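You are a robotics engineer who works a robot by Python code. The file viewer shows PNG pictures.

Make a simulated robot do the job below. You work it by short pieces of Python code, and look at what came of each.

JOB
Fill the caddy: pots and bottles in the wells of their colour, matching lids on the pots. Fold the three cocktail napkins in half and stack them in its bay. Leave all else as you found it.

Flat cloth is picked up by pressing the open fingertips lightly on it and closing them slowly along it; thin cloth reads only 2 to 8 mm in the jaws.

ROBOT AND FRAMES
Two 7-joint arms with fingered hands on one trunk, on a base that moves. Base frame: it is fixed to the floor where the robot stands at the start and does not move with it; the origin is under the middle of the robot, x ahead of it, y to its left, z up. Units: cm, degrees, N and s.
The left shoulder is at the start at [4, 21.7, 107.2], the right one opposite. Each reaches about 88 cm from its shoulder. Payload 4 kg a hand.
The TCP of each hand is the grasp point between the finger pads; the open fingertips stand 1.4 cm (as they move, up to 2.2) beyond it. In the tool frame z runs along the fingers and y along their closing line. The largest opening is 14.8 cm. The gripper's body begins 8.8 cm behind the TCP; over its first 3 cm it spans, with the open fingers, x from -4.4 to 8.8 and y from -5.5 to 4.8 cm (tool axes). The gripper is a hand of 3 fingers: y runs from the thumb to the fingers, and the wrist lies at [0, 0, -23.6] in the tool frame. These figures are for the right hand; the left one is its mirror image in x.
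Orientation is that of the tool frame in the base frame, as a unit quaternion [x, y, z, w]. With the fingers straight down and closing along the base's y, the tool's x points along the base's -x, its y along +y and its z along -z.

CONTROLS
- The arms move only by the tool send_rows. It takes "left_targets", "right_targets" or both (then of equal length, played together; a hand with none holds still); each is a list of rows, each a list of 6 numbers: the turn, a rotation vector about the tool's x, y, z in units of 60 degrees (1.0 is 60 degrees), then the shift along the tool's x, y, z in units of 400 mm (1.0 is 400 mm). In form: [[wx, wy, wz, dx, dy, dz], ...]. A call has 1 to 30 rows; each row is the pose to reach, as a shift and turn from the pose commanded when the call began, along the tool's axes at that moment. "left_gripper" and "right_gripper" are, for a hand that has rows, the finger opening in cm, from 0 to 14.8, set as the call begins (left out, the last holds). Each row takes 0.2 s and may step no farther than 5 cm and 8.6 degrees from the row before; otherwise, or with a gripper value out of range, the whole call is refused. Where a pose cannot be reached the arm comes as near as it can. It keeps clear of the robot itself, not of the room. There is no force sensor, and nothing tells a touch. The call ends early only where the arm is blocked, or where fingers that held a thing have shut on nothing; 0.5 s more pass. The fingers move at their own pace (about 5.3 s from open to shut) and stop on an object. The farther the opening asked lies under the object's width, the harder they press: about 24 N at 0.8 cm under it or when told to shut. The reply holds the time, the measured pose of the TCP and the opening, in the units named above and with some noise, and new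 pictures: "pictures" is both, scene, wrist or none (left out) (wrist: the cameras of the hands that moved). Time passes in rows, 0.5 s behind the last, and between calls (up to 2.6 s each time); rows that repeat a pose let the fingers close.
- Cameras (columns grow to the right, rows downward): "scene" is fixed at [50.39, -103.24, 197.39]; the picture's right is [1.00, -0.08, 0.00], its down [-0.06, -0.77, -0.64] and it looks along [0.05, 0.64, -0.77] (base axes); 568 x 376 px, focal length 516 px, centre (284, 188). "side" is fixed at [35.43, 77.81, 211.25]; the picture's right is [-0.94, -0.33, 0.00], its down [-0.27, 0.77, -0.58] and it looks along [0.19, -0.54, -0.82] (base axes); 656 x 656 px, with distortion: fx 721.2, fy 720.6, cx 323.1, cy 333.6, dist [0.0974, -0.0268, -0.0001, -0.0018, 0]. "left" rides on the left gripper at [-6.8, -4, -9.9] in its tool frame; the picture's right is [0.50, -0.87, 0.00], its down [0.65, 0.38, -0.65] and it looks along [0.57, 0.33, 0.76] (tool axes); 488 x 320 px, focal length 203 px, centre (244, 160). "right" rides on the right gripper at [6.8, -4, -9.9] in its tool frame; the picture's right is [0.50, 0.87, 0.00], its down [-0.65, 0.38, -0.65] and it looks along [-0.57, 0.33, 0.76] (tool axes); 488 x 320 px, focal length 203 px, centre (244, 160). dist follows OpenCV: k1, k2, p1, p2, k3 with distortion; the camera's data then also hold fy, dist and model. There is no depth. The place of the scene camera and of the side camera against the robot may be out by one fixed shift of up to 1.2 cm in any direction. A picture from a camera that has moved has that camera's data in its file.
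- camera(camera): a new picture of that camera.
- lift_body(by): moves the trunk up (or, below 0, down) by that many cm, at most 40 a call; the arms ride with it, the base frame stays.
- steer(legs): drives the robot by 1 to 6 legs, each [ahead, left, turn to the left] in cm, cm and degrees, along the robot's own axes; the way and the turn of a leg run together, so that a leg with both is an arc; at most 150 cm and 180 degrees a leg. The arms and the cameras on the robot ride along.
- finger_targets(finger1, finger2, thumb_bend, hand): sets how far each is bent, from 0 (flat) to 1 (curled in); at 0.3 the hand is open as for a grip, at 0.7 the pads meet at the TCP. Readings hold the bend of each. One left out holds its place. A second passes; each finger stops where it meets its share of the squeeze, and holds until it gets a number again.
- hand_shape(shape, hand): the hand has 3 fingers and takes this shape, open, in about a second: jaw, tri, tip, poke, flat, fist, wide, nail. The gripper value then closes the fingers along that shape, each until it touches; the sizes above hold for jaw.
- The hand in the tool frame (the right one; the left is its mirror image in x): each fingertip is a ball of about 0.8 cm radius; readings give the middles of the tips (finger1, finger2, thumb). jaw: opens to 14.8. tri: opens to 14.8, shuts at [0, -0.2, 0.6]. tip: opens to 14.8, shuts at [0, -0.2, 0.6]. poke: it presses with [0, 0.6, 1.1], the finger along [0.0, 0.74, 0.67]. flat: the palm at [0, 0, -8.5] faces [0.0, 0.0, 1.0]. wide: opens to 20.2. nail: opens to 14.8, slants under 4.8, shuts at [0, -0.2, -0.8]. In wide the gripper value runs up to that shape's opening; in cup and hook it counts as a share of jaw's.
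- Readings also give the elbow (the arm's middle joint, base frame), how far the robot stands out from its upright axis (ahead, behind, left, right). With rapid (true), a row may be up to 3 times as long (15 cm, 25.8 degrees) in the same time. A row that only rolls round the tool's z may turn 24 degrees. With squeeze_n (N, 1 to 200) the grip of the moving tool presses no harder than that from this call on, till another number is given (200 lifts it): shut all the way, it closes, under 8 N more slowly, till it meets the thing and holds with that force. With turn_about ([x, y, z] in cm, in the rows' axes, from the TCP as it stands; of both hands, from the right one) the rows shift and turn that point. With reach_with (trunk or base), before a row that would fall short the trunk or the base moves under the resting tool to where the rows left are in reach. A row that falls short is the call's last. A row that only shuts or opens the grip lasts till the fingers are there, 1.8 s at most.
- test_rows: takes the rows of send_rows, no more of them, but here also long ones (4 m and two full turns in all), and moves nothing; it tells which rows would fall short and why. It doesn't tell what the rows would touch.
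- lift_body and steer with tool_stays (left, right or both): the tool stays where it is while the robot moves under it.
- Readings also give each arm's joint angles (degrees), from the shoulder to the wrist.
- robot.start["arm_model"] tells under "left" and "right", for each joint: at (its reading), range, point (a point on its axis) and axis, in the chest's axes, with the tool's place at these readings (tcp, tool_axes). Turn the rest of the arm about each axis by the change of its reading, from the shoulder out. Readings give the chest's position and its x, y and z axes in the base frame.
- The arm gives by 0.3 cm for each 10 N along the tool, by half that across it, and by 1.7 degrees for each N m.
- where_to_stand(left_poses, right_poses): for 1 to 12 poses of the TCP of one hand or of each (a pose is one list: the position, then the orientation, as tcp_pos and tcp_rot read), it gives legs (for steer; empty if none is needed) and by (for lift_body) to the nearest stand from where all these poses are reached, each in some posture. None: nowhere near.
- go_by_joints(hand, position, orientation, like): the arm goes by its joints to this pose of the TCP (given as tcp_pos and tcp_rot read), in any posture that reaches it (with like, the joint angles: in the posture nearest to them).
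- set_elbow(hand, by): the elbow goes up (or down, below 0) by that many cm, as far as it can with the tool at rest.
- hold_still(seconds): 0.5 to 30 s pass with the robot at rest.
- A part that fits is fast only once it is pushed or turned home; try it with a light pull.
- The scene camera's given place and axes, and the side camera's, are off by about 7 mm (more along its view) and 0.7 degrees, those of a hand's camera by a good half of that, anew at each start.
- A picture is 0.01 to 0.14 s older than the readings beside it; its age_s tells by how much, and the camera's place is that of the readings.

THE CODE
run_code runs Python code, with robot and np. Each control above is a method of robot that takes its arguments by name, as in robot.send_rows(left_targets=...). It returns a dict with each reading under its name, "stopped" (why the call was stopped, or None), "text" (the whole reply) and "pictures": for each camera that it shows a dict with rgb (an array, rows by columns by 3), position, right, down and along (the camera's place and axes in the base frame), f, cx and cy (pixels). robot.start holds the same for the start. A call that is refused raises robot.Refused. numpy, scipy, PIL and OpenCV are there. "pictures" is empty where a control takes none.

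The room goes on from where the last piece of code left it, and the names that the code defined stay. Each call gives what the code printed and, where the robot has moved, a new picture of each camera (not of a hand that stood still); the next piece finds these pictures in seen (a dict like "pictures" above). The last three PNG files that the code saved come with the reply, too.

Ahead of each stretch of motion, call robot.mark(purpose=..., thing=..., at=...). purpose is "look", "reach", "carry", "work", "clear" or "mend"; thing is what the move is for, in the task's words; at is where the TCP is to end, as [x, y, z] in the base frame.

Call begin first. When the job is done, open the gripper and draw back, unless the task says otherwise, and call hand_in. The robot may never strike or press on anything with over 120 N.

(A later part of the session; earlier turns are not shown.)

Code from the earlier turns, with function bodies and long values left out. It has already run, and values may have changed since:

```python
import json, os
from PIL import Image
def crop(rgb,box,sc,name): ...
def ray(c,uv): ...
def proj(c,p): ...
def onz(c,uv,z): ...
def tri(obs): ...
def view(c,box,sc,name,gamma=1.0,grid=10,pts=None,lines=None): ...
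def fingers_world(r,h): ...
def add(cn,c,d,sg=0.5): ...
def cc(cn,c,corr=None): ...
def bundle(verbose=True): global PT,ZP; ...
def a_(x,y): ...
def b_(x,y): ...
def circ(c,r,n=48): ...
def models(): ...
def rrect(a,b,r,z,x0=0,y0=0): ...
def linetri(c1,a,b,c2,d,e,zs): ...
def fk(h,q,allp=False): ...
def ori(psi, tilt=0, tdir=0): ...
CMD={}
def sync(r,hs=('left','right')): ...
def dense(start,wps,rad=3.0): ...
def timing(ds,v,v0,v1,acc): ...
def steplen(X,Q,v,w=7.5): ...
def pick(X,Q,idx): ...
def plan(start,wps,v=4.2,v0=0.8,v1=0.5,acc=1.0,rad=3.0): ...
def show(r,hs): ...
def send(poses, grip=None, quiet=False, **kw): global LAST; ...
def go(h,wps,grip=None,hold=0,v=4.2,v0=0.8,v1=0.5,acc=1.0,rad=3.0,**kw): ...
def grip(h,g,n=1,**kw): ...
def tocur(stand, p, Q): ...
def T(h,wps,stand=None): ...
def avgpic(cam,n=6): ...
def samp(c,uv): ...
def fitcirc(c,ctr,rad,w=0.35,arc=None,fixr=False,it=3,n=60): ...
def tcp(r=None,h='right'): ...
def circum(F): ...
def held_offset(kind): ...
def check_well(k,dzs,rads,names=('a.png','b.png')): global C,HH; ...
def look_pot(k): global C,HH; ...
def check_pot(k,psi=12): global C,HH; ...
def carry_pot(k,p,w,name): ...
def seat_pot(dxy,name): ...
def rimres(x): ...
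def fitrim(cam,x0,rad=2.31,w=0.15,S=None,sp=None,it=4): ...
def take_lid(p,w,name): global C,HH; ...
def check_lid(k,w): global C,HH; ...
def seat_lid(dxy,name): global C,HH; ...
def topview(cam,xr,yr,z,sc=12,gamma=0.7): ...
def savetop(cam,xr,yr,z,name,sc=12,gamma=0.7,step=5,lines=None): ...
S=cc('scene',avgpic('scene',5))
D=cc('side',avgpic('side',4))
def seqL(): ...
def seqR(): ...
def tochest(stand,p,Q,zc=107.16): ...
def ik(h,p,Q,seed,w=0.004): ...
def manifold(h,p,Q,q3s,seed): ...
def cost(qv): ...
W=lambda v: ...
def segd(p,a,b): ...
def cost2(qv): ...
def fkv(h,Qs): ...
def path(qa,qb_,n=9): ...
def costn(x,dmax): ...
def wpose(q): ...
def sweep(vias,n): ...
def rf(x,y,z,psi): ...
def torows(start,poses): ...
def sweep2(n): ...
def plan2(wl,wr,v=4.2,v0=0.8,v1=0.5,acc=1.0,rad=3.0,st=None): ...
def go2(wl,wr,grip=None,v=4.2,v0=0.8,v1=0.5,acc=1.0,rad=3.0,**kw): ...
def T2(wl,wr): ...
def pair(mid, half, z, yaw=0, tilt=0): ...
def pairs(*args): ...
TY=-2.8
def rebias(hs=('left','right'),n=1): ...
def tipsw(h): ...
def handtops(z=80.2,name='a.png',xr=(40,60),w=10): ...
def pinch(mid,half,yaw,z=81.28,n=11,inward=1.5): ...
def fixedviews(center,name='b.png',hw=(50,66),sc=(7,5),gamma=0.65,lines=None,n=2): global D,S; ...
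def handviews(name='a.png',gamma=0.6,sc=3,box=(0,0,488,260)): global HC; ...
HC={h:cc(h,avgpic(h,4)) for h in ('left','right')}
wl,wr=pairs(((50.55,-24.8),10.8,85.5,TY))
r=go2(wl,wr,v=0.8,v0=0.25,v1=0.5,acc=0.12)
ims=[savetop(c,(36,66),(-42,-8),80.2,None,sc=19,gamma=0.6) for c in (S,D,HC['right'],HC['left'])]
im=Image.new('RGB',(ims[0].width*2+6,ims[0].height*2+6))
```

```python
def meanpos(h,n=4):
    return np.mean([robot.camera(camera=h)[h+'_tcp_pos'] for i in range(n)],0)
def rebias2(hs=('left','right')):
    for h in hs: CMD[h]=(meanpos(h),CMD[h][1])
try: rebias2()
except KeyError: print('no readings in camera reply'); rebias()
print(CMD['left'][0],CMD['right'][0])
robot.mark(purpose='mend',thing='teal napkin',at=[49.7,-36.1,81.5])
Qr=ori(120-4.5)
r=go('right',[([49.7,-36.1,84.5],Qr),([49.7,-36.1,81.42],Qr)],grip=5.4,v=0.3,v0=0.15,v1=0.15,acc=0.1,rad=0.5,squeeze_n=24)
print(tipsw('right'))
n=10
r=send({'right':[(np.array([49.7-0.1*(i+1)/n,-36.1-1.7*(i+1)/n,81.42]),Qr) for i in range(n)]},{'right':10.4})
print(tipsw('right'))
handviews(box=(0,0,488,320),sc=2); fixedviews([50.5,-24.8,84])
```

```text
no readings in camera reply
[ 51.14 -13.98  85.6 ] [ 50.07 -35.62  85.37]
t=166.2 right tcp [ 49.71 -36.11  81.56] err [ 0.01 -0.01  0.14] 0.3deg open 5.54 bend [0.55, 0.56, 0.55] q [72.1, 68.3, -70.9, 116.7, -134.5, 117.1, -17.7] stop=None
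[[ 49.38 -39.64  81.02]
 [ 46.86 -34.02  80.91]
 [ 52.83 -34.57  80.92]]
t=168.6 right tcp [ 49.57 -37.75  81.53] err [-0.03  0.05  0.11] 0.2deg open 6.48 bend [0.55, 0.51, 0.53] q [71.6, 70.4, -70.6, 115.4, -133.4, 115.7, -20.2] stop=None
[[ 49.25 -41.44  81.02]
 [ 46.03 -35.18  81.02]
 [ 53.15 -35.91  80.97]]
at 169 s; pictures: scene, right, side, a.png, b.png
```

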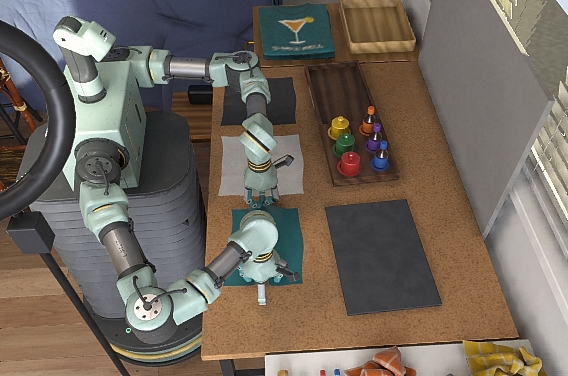

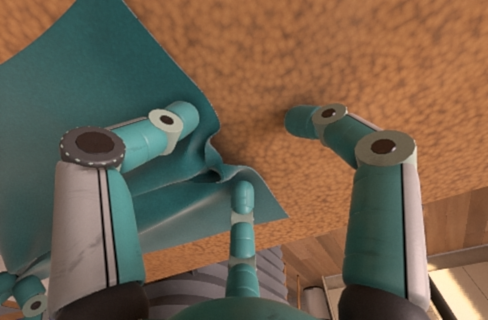

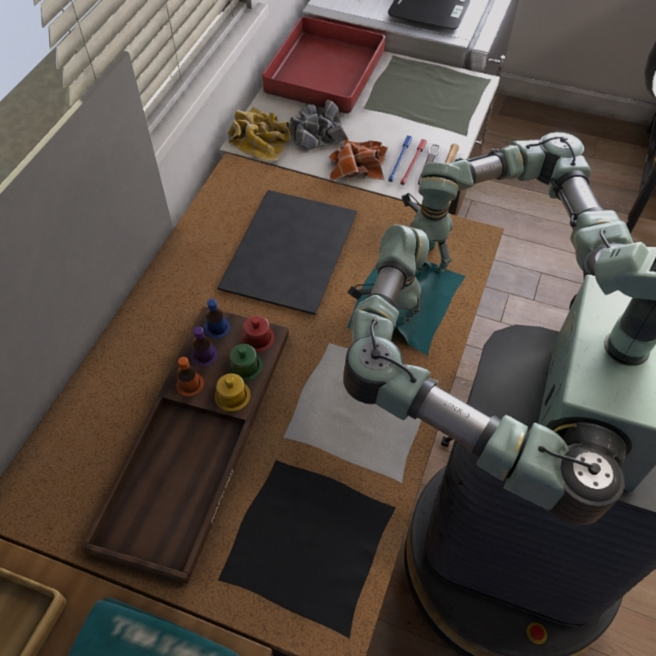

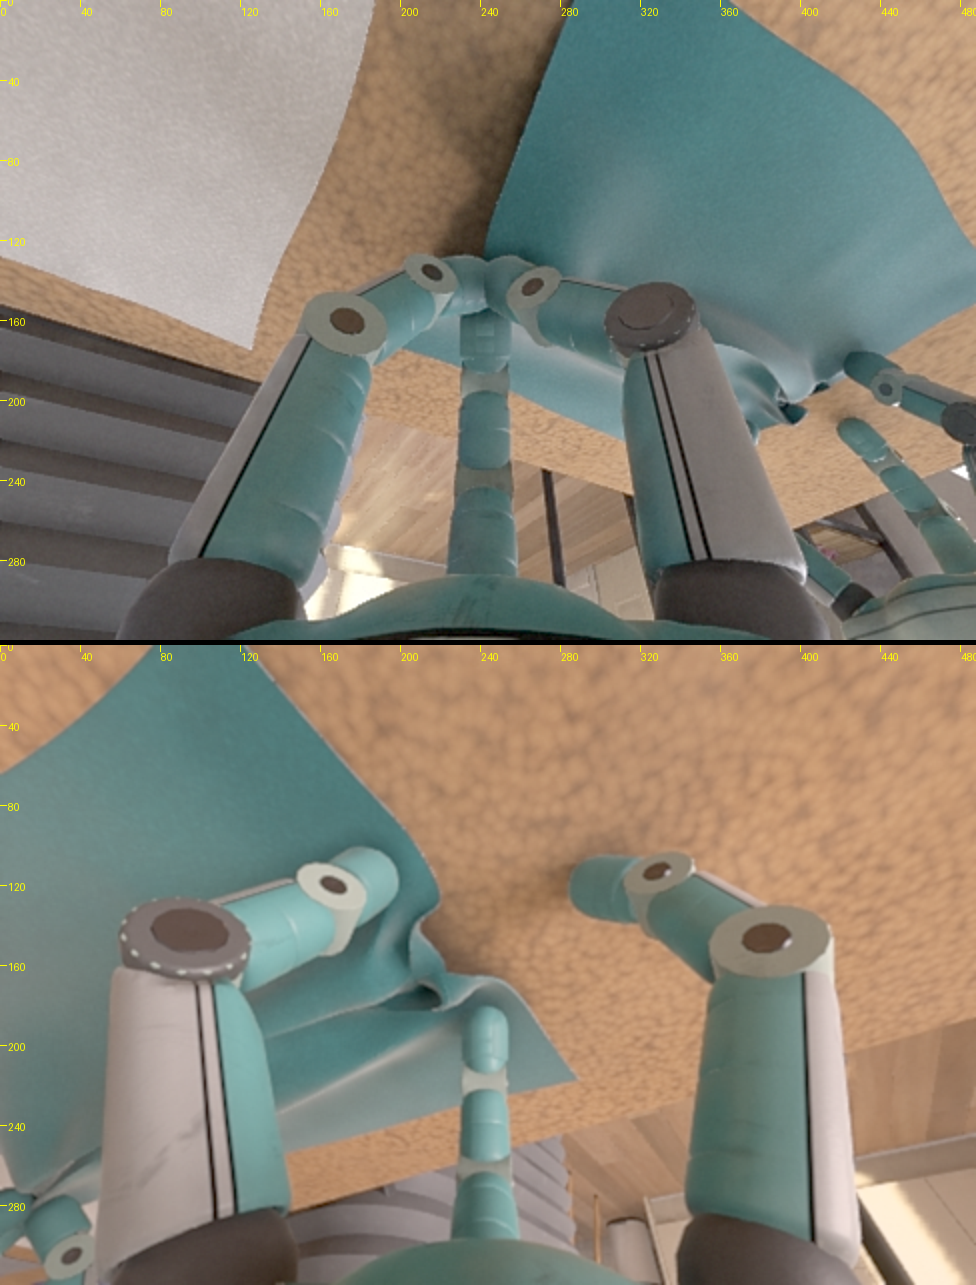

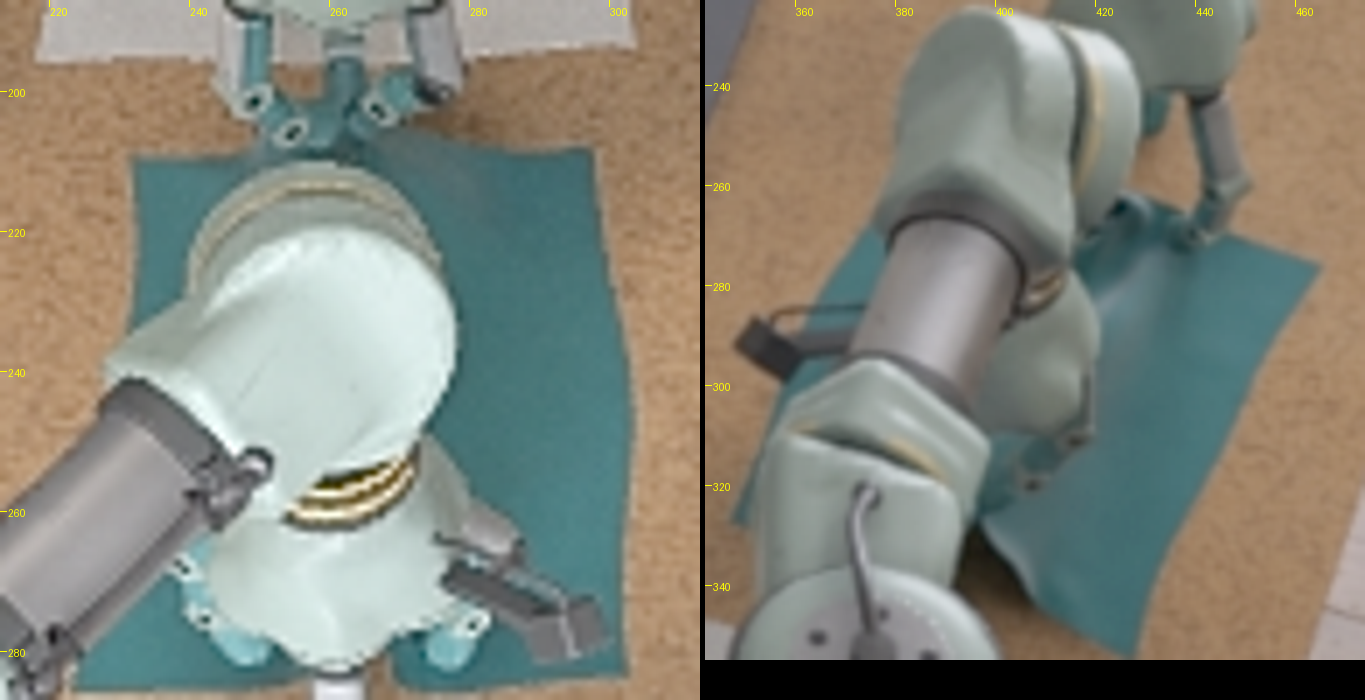

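```python
tt=np.array([0,-3.85,0.62]); Qd=ori(120-4.5,8,180)
def bytip(tip,Q): return (np.array(tip,float)-Q.apply(tt),Q)
robot.mark(purpose='mend',thing='teal napkin',at=[53.5,-37.8,81.9])
r=go('right',[bytip([53.05,-36.0,80.84],Qd),bytip([56.9,-36.1,80.84],Qd)],grip=6.0,v=0.8,v0=0.4,v1=0.3,acc=0.2,rad=0)
print(tipsw('right'))
Qr=ori(120-3)
r=go('right',[(CMD['right'][0]+[-0.1,0,1.3],Qd),([51.6,-37.6,82.6],Qr)],v=1.5,rad=0.7)
S=cc('scene',avgpic('scene',2)); D=cc('side',avgpic('side',2)); HC={h:cc(h,avgpic(h,2)) for h in ('left','right')}
def tops(xr,yr,z=80.2,sc=19,gamma=0.6,name='a.png',lines=None):
    ims=[savetop(c,xr,yr,z,None,sc=sc,gamma=gamma,lines=lines) for c in (S,D,HC['left'],HC['right'])]
    im=Image.new('RGB',(ims[0].width*2+6,ims[0].height*2+6))
    for i,a in enumerate(ims): im.paste(a,((i%2)*(a.width+6),(i//2)*(a.height+6)))
    im.save(name)
tops((36,66),(-44,-9),lines=[circ(f,0.8) for f in tipsw('right')])
```

```text
t=169.8 right tcp [ 50.47 -37.7   82.03] err [-3.08  0.06  0.09] 0.3deg open 5.89 bend [0.54, 0.54, 0.54] q [76.6, 65.3, -75.0, 106.5, -133.2, 124.5, -28.1] stop=stopped in row 4 (right hand): the held thing left the tool; the commanded pose is now the measured one
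time: 169.8
left_tcp_pos: [51.06, -13.96, 85.64]
left_tcp_rot: [-0.48, 0.877, -0.001, 0.0]
left_opening: 0.54
left_shape: jaw
left_bend: [0.71, 0.69, 0.68]
left_fingertips: [[-0.37, 0.24, 0.56], [0.99, 0.53, 0.5], [-0.06, -0.82, 0.4]]
left_joint angles: [92.9, -7.9, -89.5, 83.4, -122.9, 109.8, 23.3]
left_elbow: [48.2, 14.2, 109.1]
right_tcp_pos: [50.47, -37.7, 82.03]
right_tcp_rot: [0.844, -0.532, -0.057, 0.036]
right_opening: 5.89
right_shape: jaw
right_bend: [0.54, 0.54, 0.54]
right_fingertips: [[3.2, 1.81, 0.62], [-3.21, 1.93, 0.41], [0.01, -3.71, 0.59]]
right_joint angles: [76.6, 65.3, -75.0, 106.5, -133.2, 124.5, -28.1]
right_elbow: [30.1, -53.1, 103.9]
right joints allow a turn about the tool's z of: [220.0, -150.0]
trunk travel left (down, up): [-24.2, 26.3]
robot x, y, heading: [8.58, 0.67, 0.0]
stands out: [53.0, 28.0, 28.0, 61.0]
chest position: [8.96, 0.27, 107.19]
chest axes: [[1.0, 0.0005, -0.0042], [-0.0005, 1.0, 0.0023], [0.0042, -0.0023, 1.0]]
stopped in row 4 (right hand): the held thing left the tool; the commanded pose is now the measured one
[[ 50.14 -41.37  81.45]
 [ 47.32 -35.64  82.04]
 [ 53.71 -36.11  80.99]]
t=171.0 right tcp [ 51.59 -37.54  82.58] err [-0.01  0.06 -0.02] 0.1deg open 5.91 bend [0.54, 0.54, 0.54] q [74.5, 67.7, -71.4, 111.4, -133.9, 117.9, -24.2] stop=None
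at 171 s; pictures: scene, right, side, a.png
```

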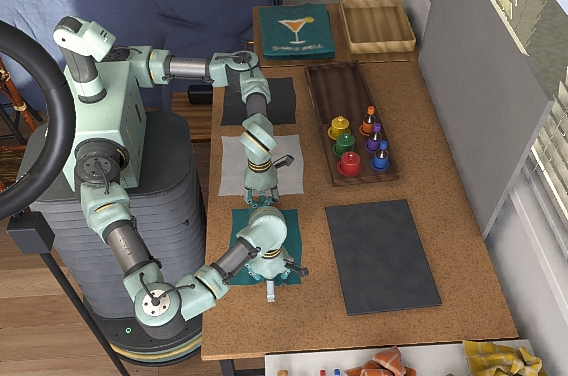

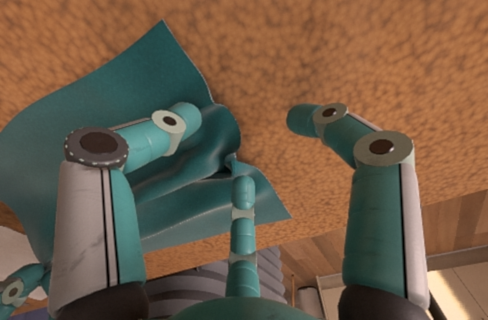

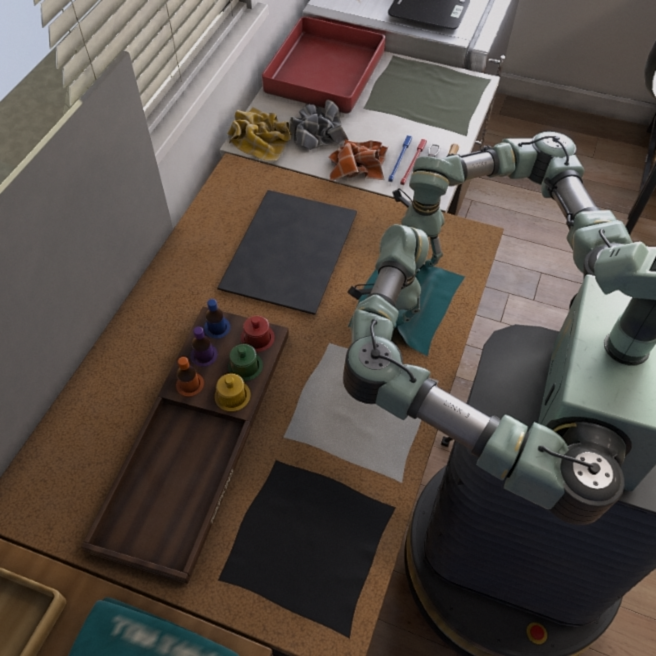

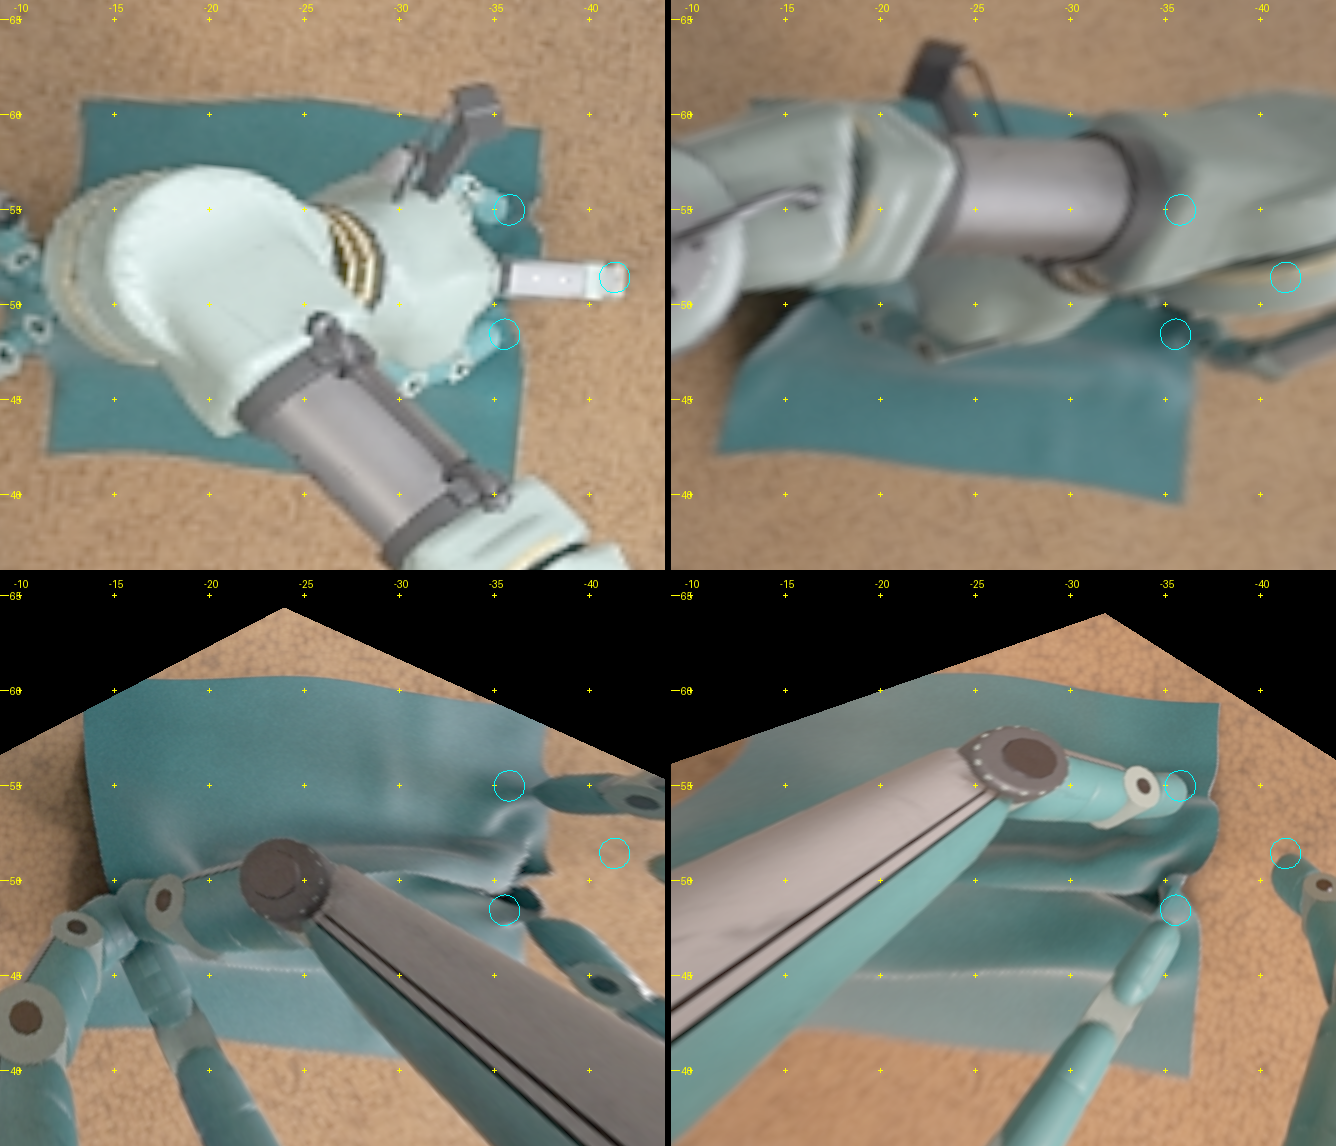

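```python
robot.mark(purpose='mend',thing='teal napkin',at=[57.4,-37.6,81.9])
Qd=ori(120-3,8,180)
r=go('right',[bytip([56.0,-35.7,81.8],Qd),bytip([56.0,-35.7,80.8],Qd),bytip([60.8,-35.8,80.8],Qd)],v=0.8,v0=0.4,v1=0.3,acc=0.2,rad=[0.4,0])
print(tipsw('right'))
S=cc('scene',avgpic('scene',2)); D=cc('side',avgpic('side',2)); HC={h:cc(h,avgpic(h,2)) for h in ('left','right')}
tops((36,66),(-44,-9),lines=[circ(f,0.8) for f in tipsw('right')])
```

```text
t=173.5 right tcp [ 57.46 -37.55  82.03] err [-0.03 -0.    0.14] 0.1deg open 5.97 bend [0.54, 0.54, 0.54] q [81.1, 55.8, -79.0, 88.8, -134.5, 124.7, -37.8] stop=None
[[ 57.17 -41.37  81.38]
 [ 54.21 -35.51  81.99]
 [ 60.71 -35.82  81.03]]
at 173 s; pictures: scene, right, side, a.png
```

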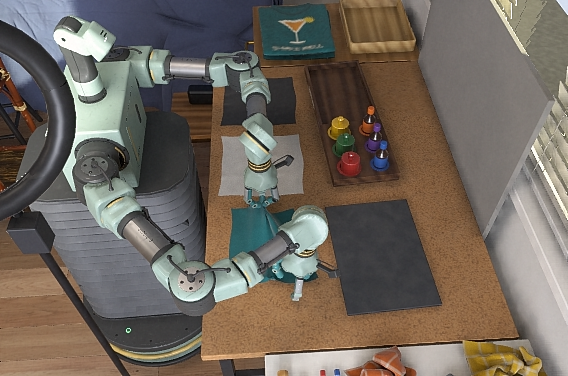

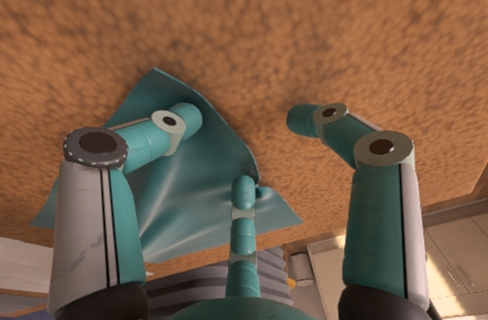

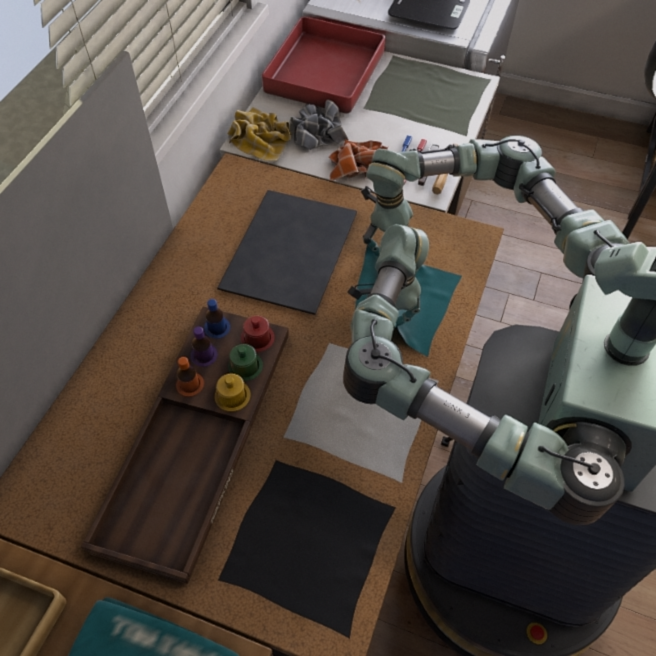

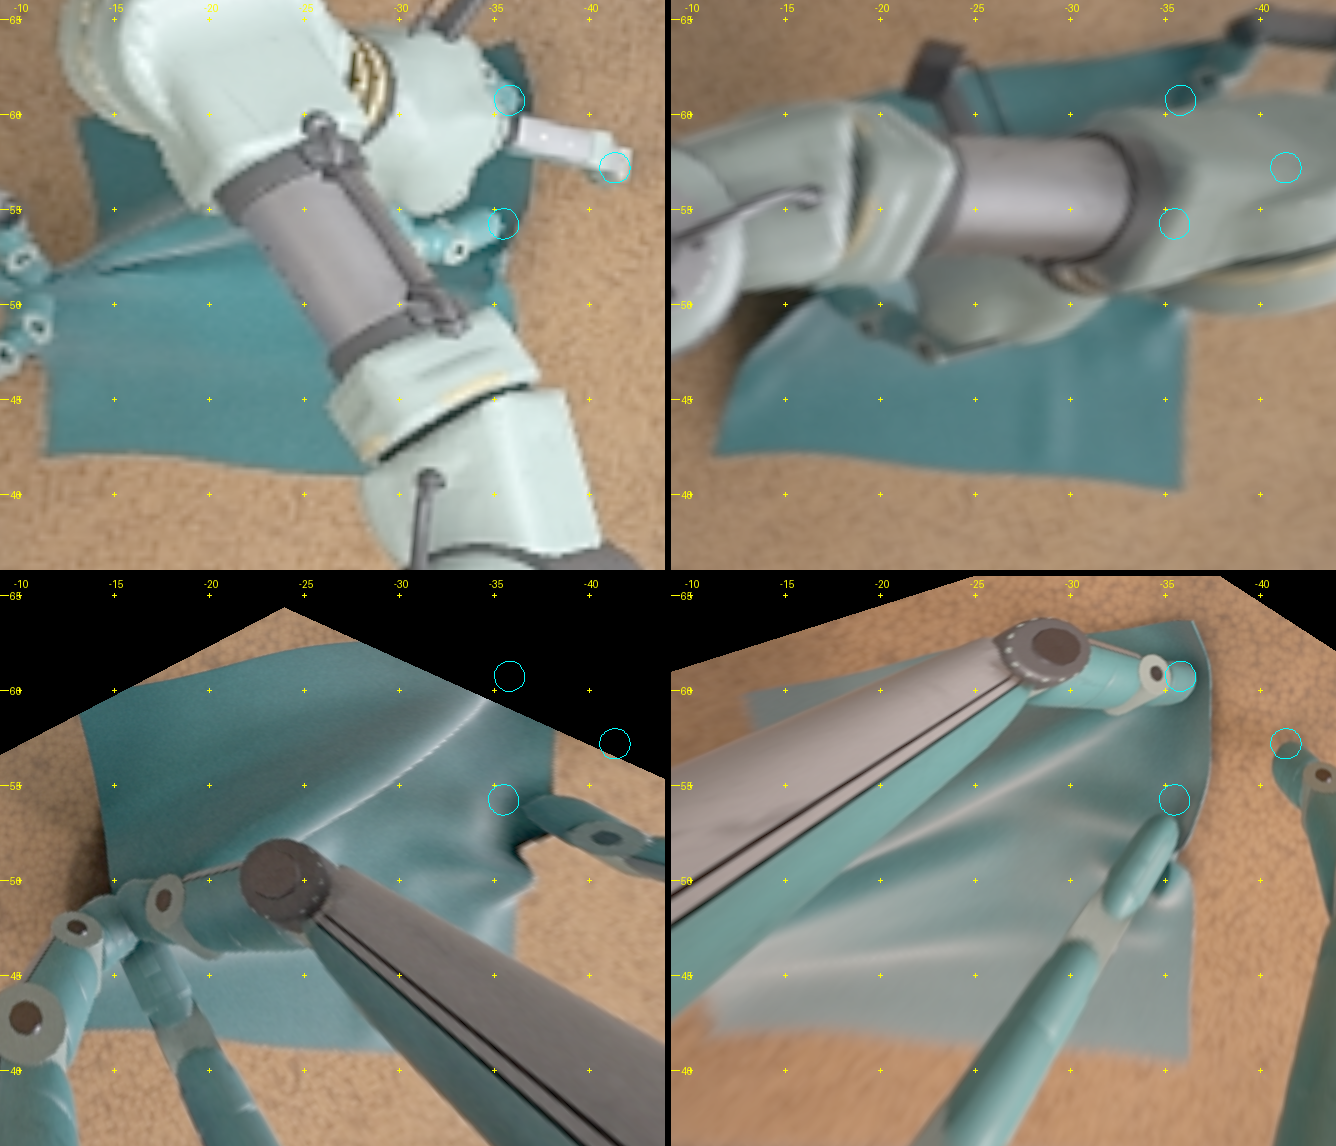

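```python
robot.mark(purpose='mend',thing='teal napkin',at=[52.0,-35.1,81.5])
Qr=ori(120-3.5)
r=go('right',[(CMD['right'][0]+[-0.3,0,1.6],Qd),([52.0,-36.4,83.2],Qr),([52.0,-36.4,81.46],Qr)],grip=5.3,v=1.6,v1=0.12,acc=0.25,rad=0.8)
print(tipsw('right'))
n=10
r=send({'right':[(np.array([52.0+0.08*min(1,(i+1)/n),-36.4+1.3*min(1,(i+1)/n),81.46-0.08*min(1,(i+1)/n)]),Qr) for i in range(n+2)]},{'right':0},squeeze_n=24)
print(r['right_fingertips'])
handviews(box=(0,0,488,320),sc=2); fixedviews([50.5,-24.8,84])
```

```text
t=175.5 right tcp [ 52.03 -36.41  81.58] err [ 0.03 -0.01  0.12] 0.3deg open 5.16 bend [0.56, 0.56, 0.56] q [73.8, 65.9, -72.1, 111.4, -134.6, 116.9, -21.1] stop=None
[[ 51.85 -39.88  80.99]
 [ 49.23 -34.6   80.95]
 [ 55.07 -34.88  80.9 ]]
t=178.3 right tcp [ 52.19 -35.28  81.7 ] err [ 0.11 -0.18  0.32] 0.7deg open 0.0 bend [0.7, 0.7, 0.7] q [74.1, 64.5, -72.2, 112.2, -135.4, 117.7, -19.2] stop=None
[[0.51, 0.59, 0.81], [-0.82, 0.5, 0.31], [0.1, -0.71, 0.7]]
at 178 s; pictures: scene, right, side, a.png, b.png
```

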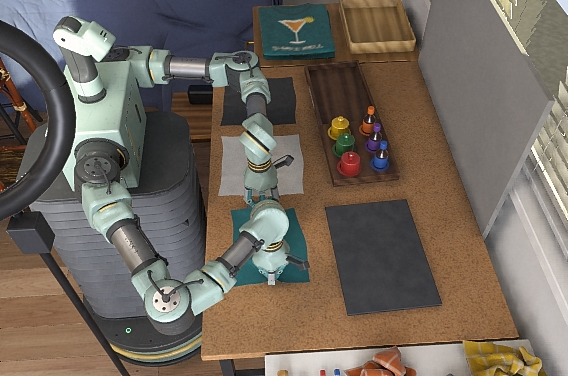

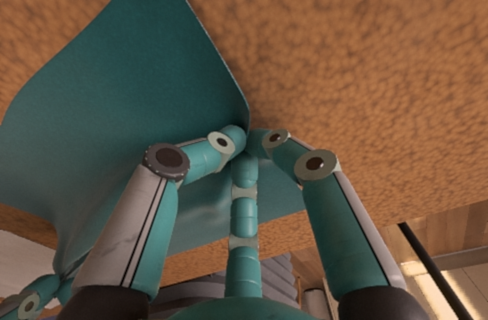

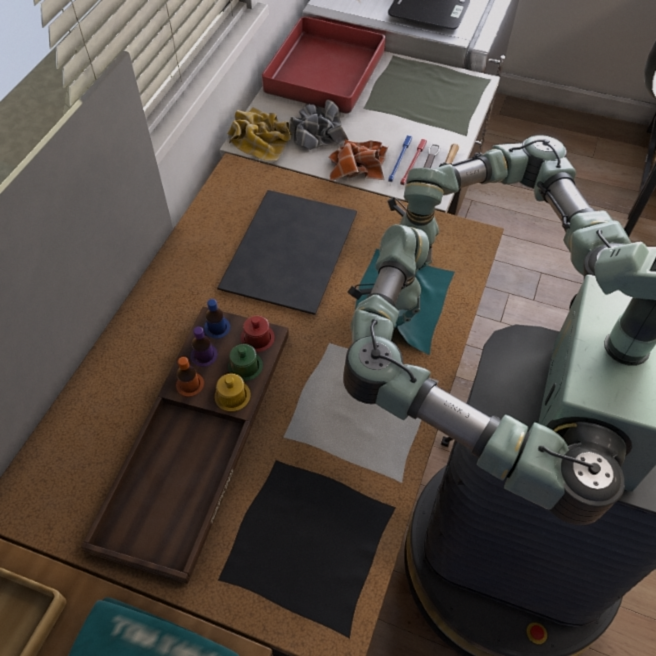

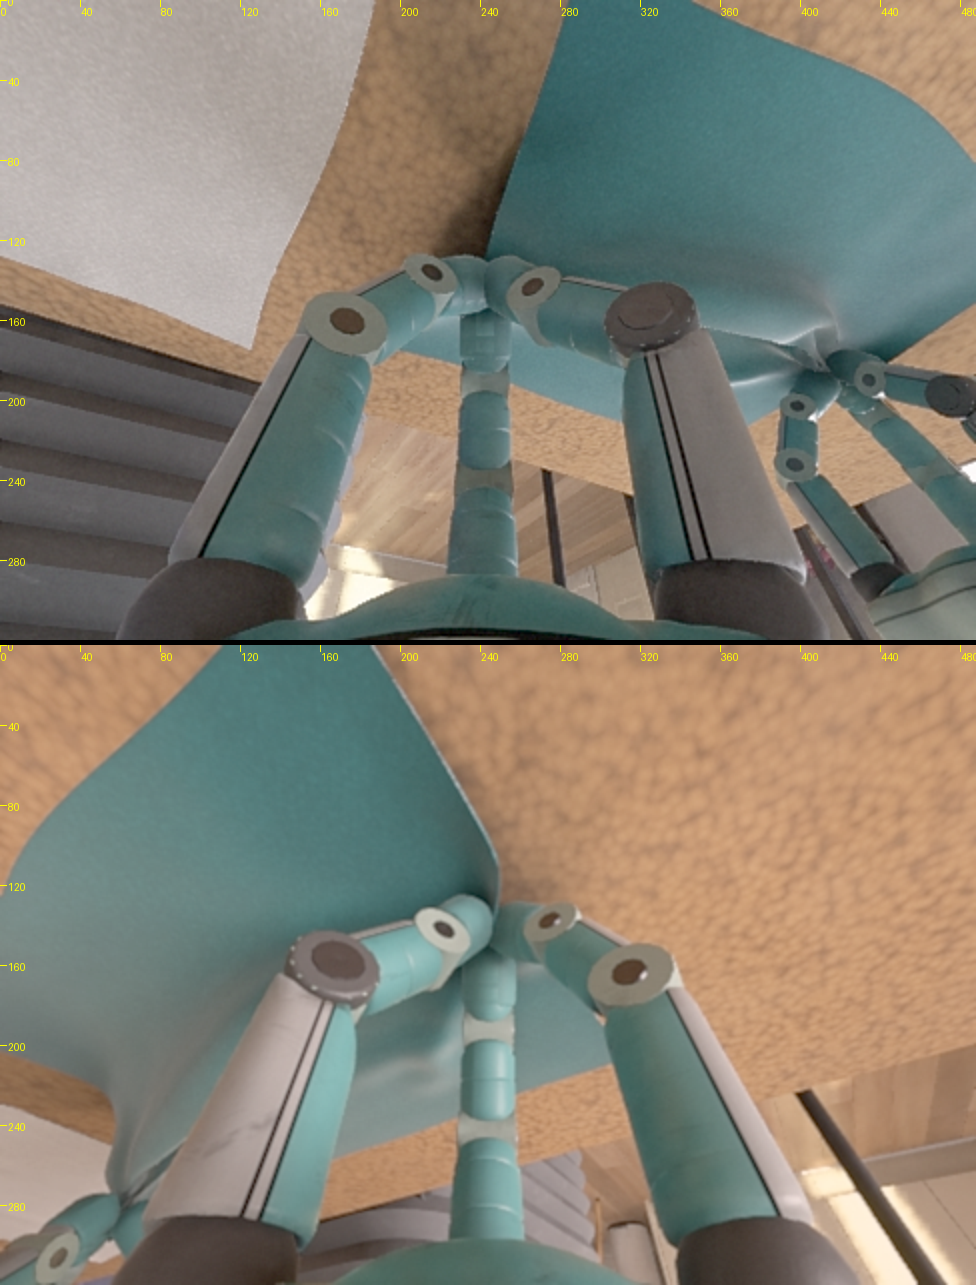

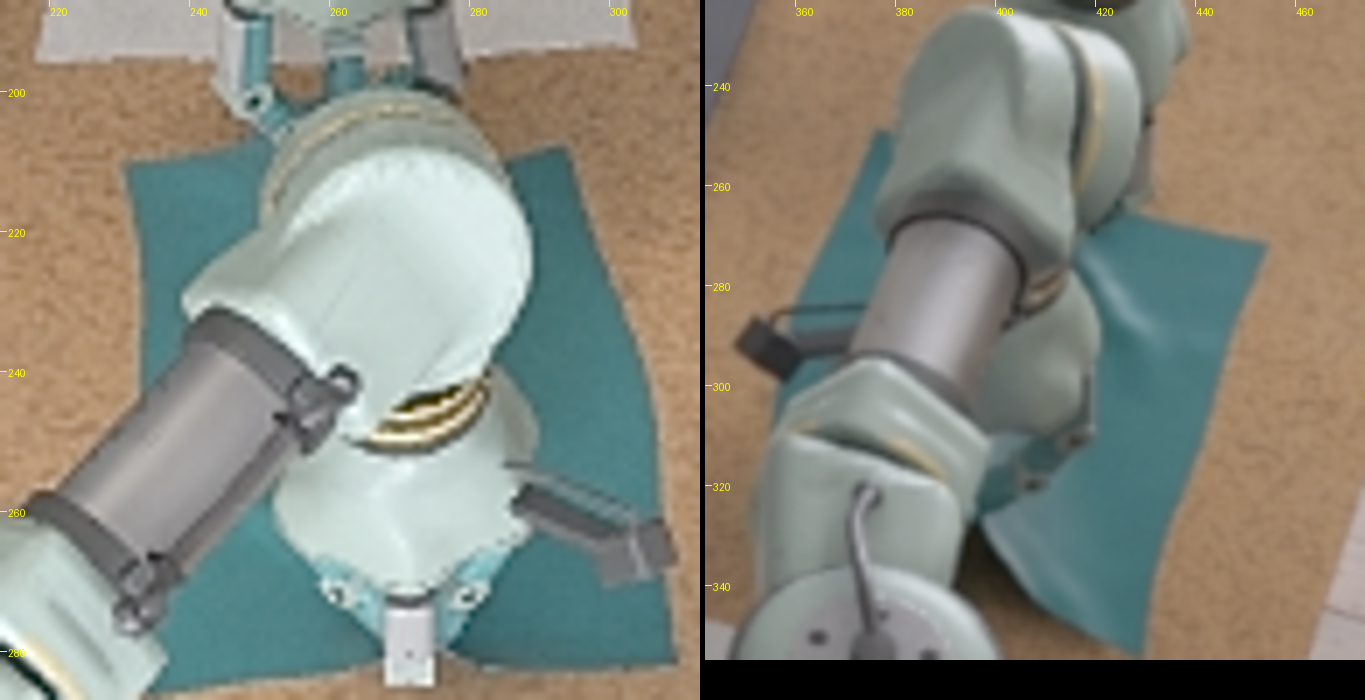

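```python
robot.mark(purpose='work',thing='teal napkin',at=[52.0,-35.2,85.6])
r=go('right',[([52.0,-35.3,85.6],Qr)],v=0.8,v0=0.25,v1=0.5,acc=0.12)
print(r['right_fingertips'])
handviews(box=(0,0,488,320),sc=2); fixedviews([50.5,-24.8,84])
```

```text
t=180.4 right tcp [ 51.97 -35.28  85.59] err [-0.03  0.02 -0.01] 0.3deg open 0.0 bend [0.7, 0.7, 0.7] q [80.0, 64.8, -72.5, 112.4, -134.1, 123.5, -22.2] stop=None
[[0.51, 0.59, 0.81], [-0.82, 0.5, 0.31], [0.1, -0.71, 0.7]]
at 180 s; pictures: scene, right, side, a.png, b.png
```

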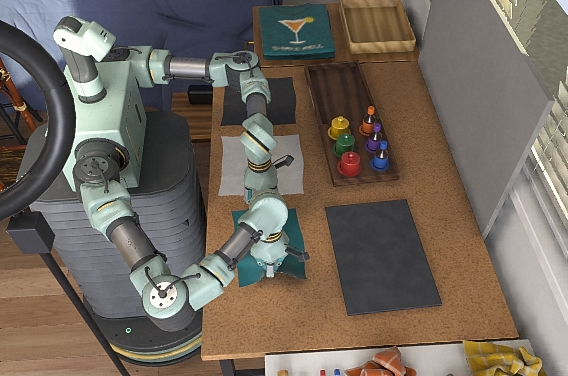

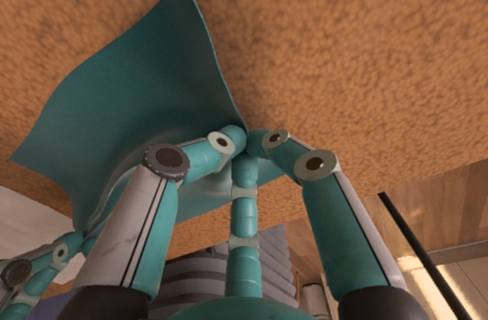

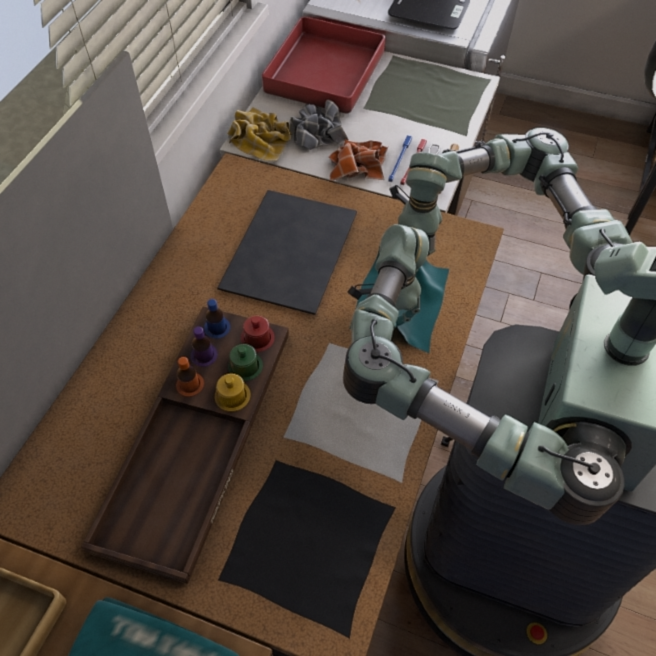

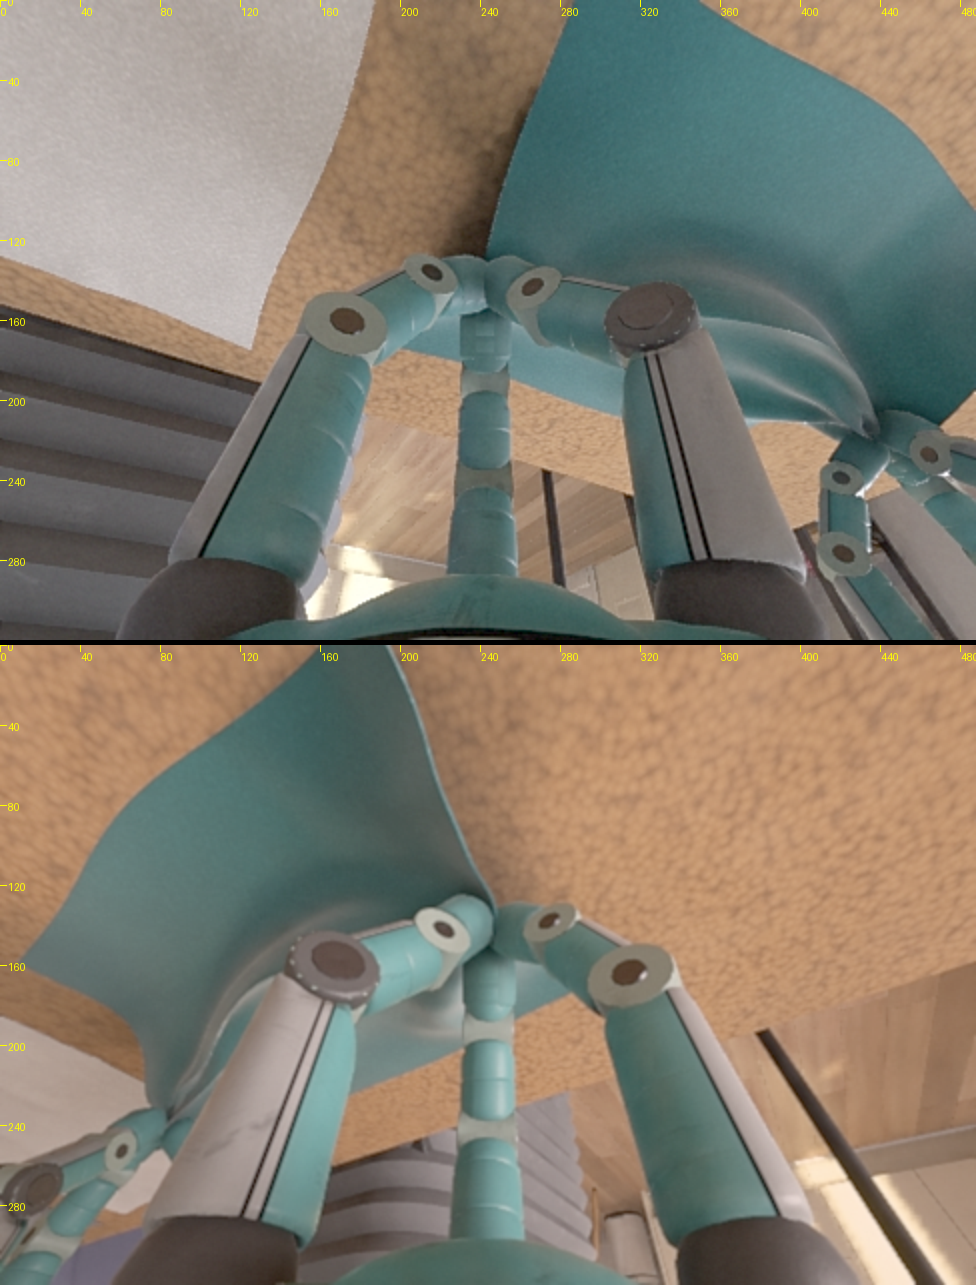

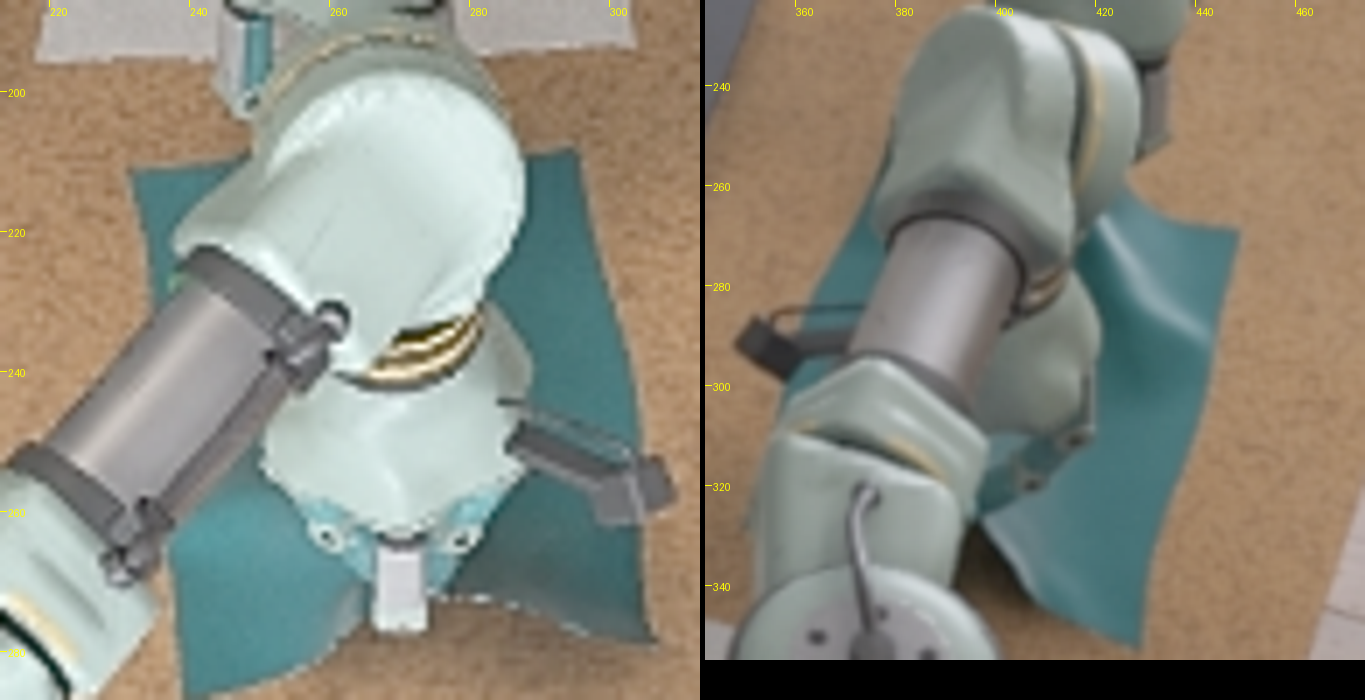

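```python
robot.mark(purpose='work',thing='teal napkin',at=[51.1,-13.6,97])
wl,wr=pairs(((51.55,-24.6),11.05,97,2.3))
r=go2(wl,wr,v=1.8,v0=0.5,v1=0.4,acc=0.3)
print(r['left_fingertips'],r['right_fingertips'])
handviews(box=(0,0,488,320),sc=2); fixedviews([51.5,-24.8,90])
```

```text
t=182.8 left tcp [ 51.02 -13.48  97.03] err [-0.09  0.08  0.03] 0.1deg open 0.54 bend [0.71, 0.69, 0.68] q [105.8, -7.9, -84.6, 79.0, -115.2, 118.1, 20.7] stop=None
t=182.8 right tcp [ 52.01 -35.6   96.95] err [ 0.02  0.04 -0.05] 0.4deg open 0.0 bend [0.7, 0.7, 0.7] q [100.3, 62.8, -77.8, 106.8, -132.5, 139.6, -39.3] stop=None
[[-0.37, 0.24, 0.56], [0.99, 0.53, 0.5], [-0.06, -0.82, 0.4]] [[0.5, 0.62, 0.79], [-0.82, 0.5, 0.31], [0.1, -0.71, 0.7]]
at 184 s; pictures: scene, right, left, side, a.png, b.png
```

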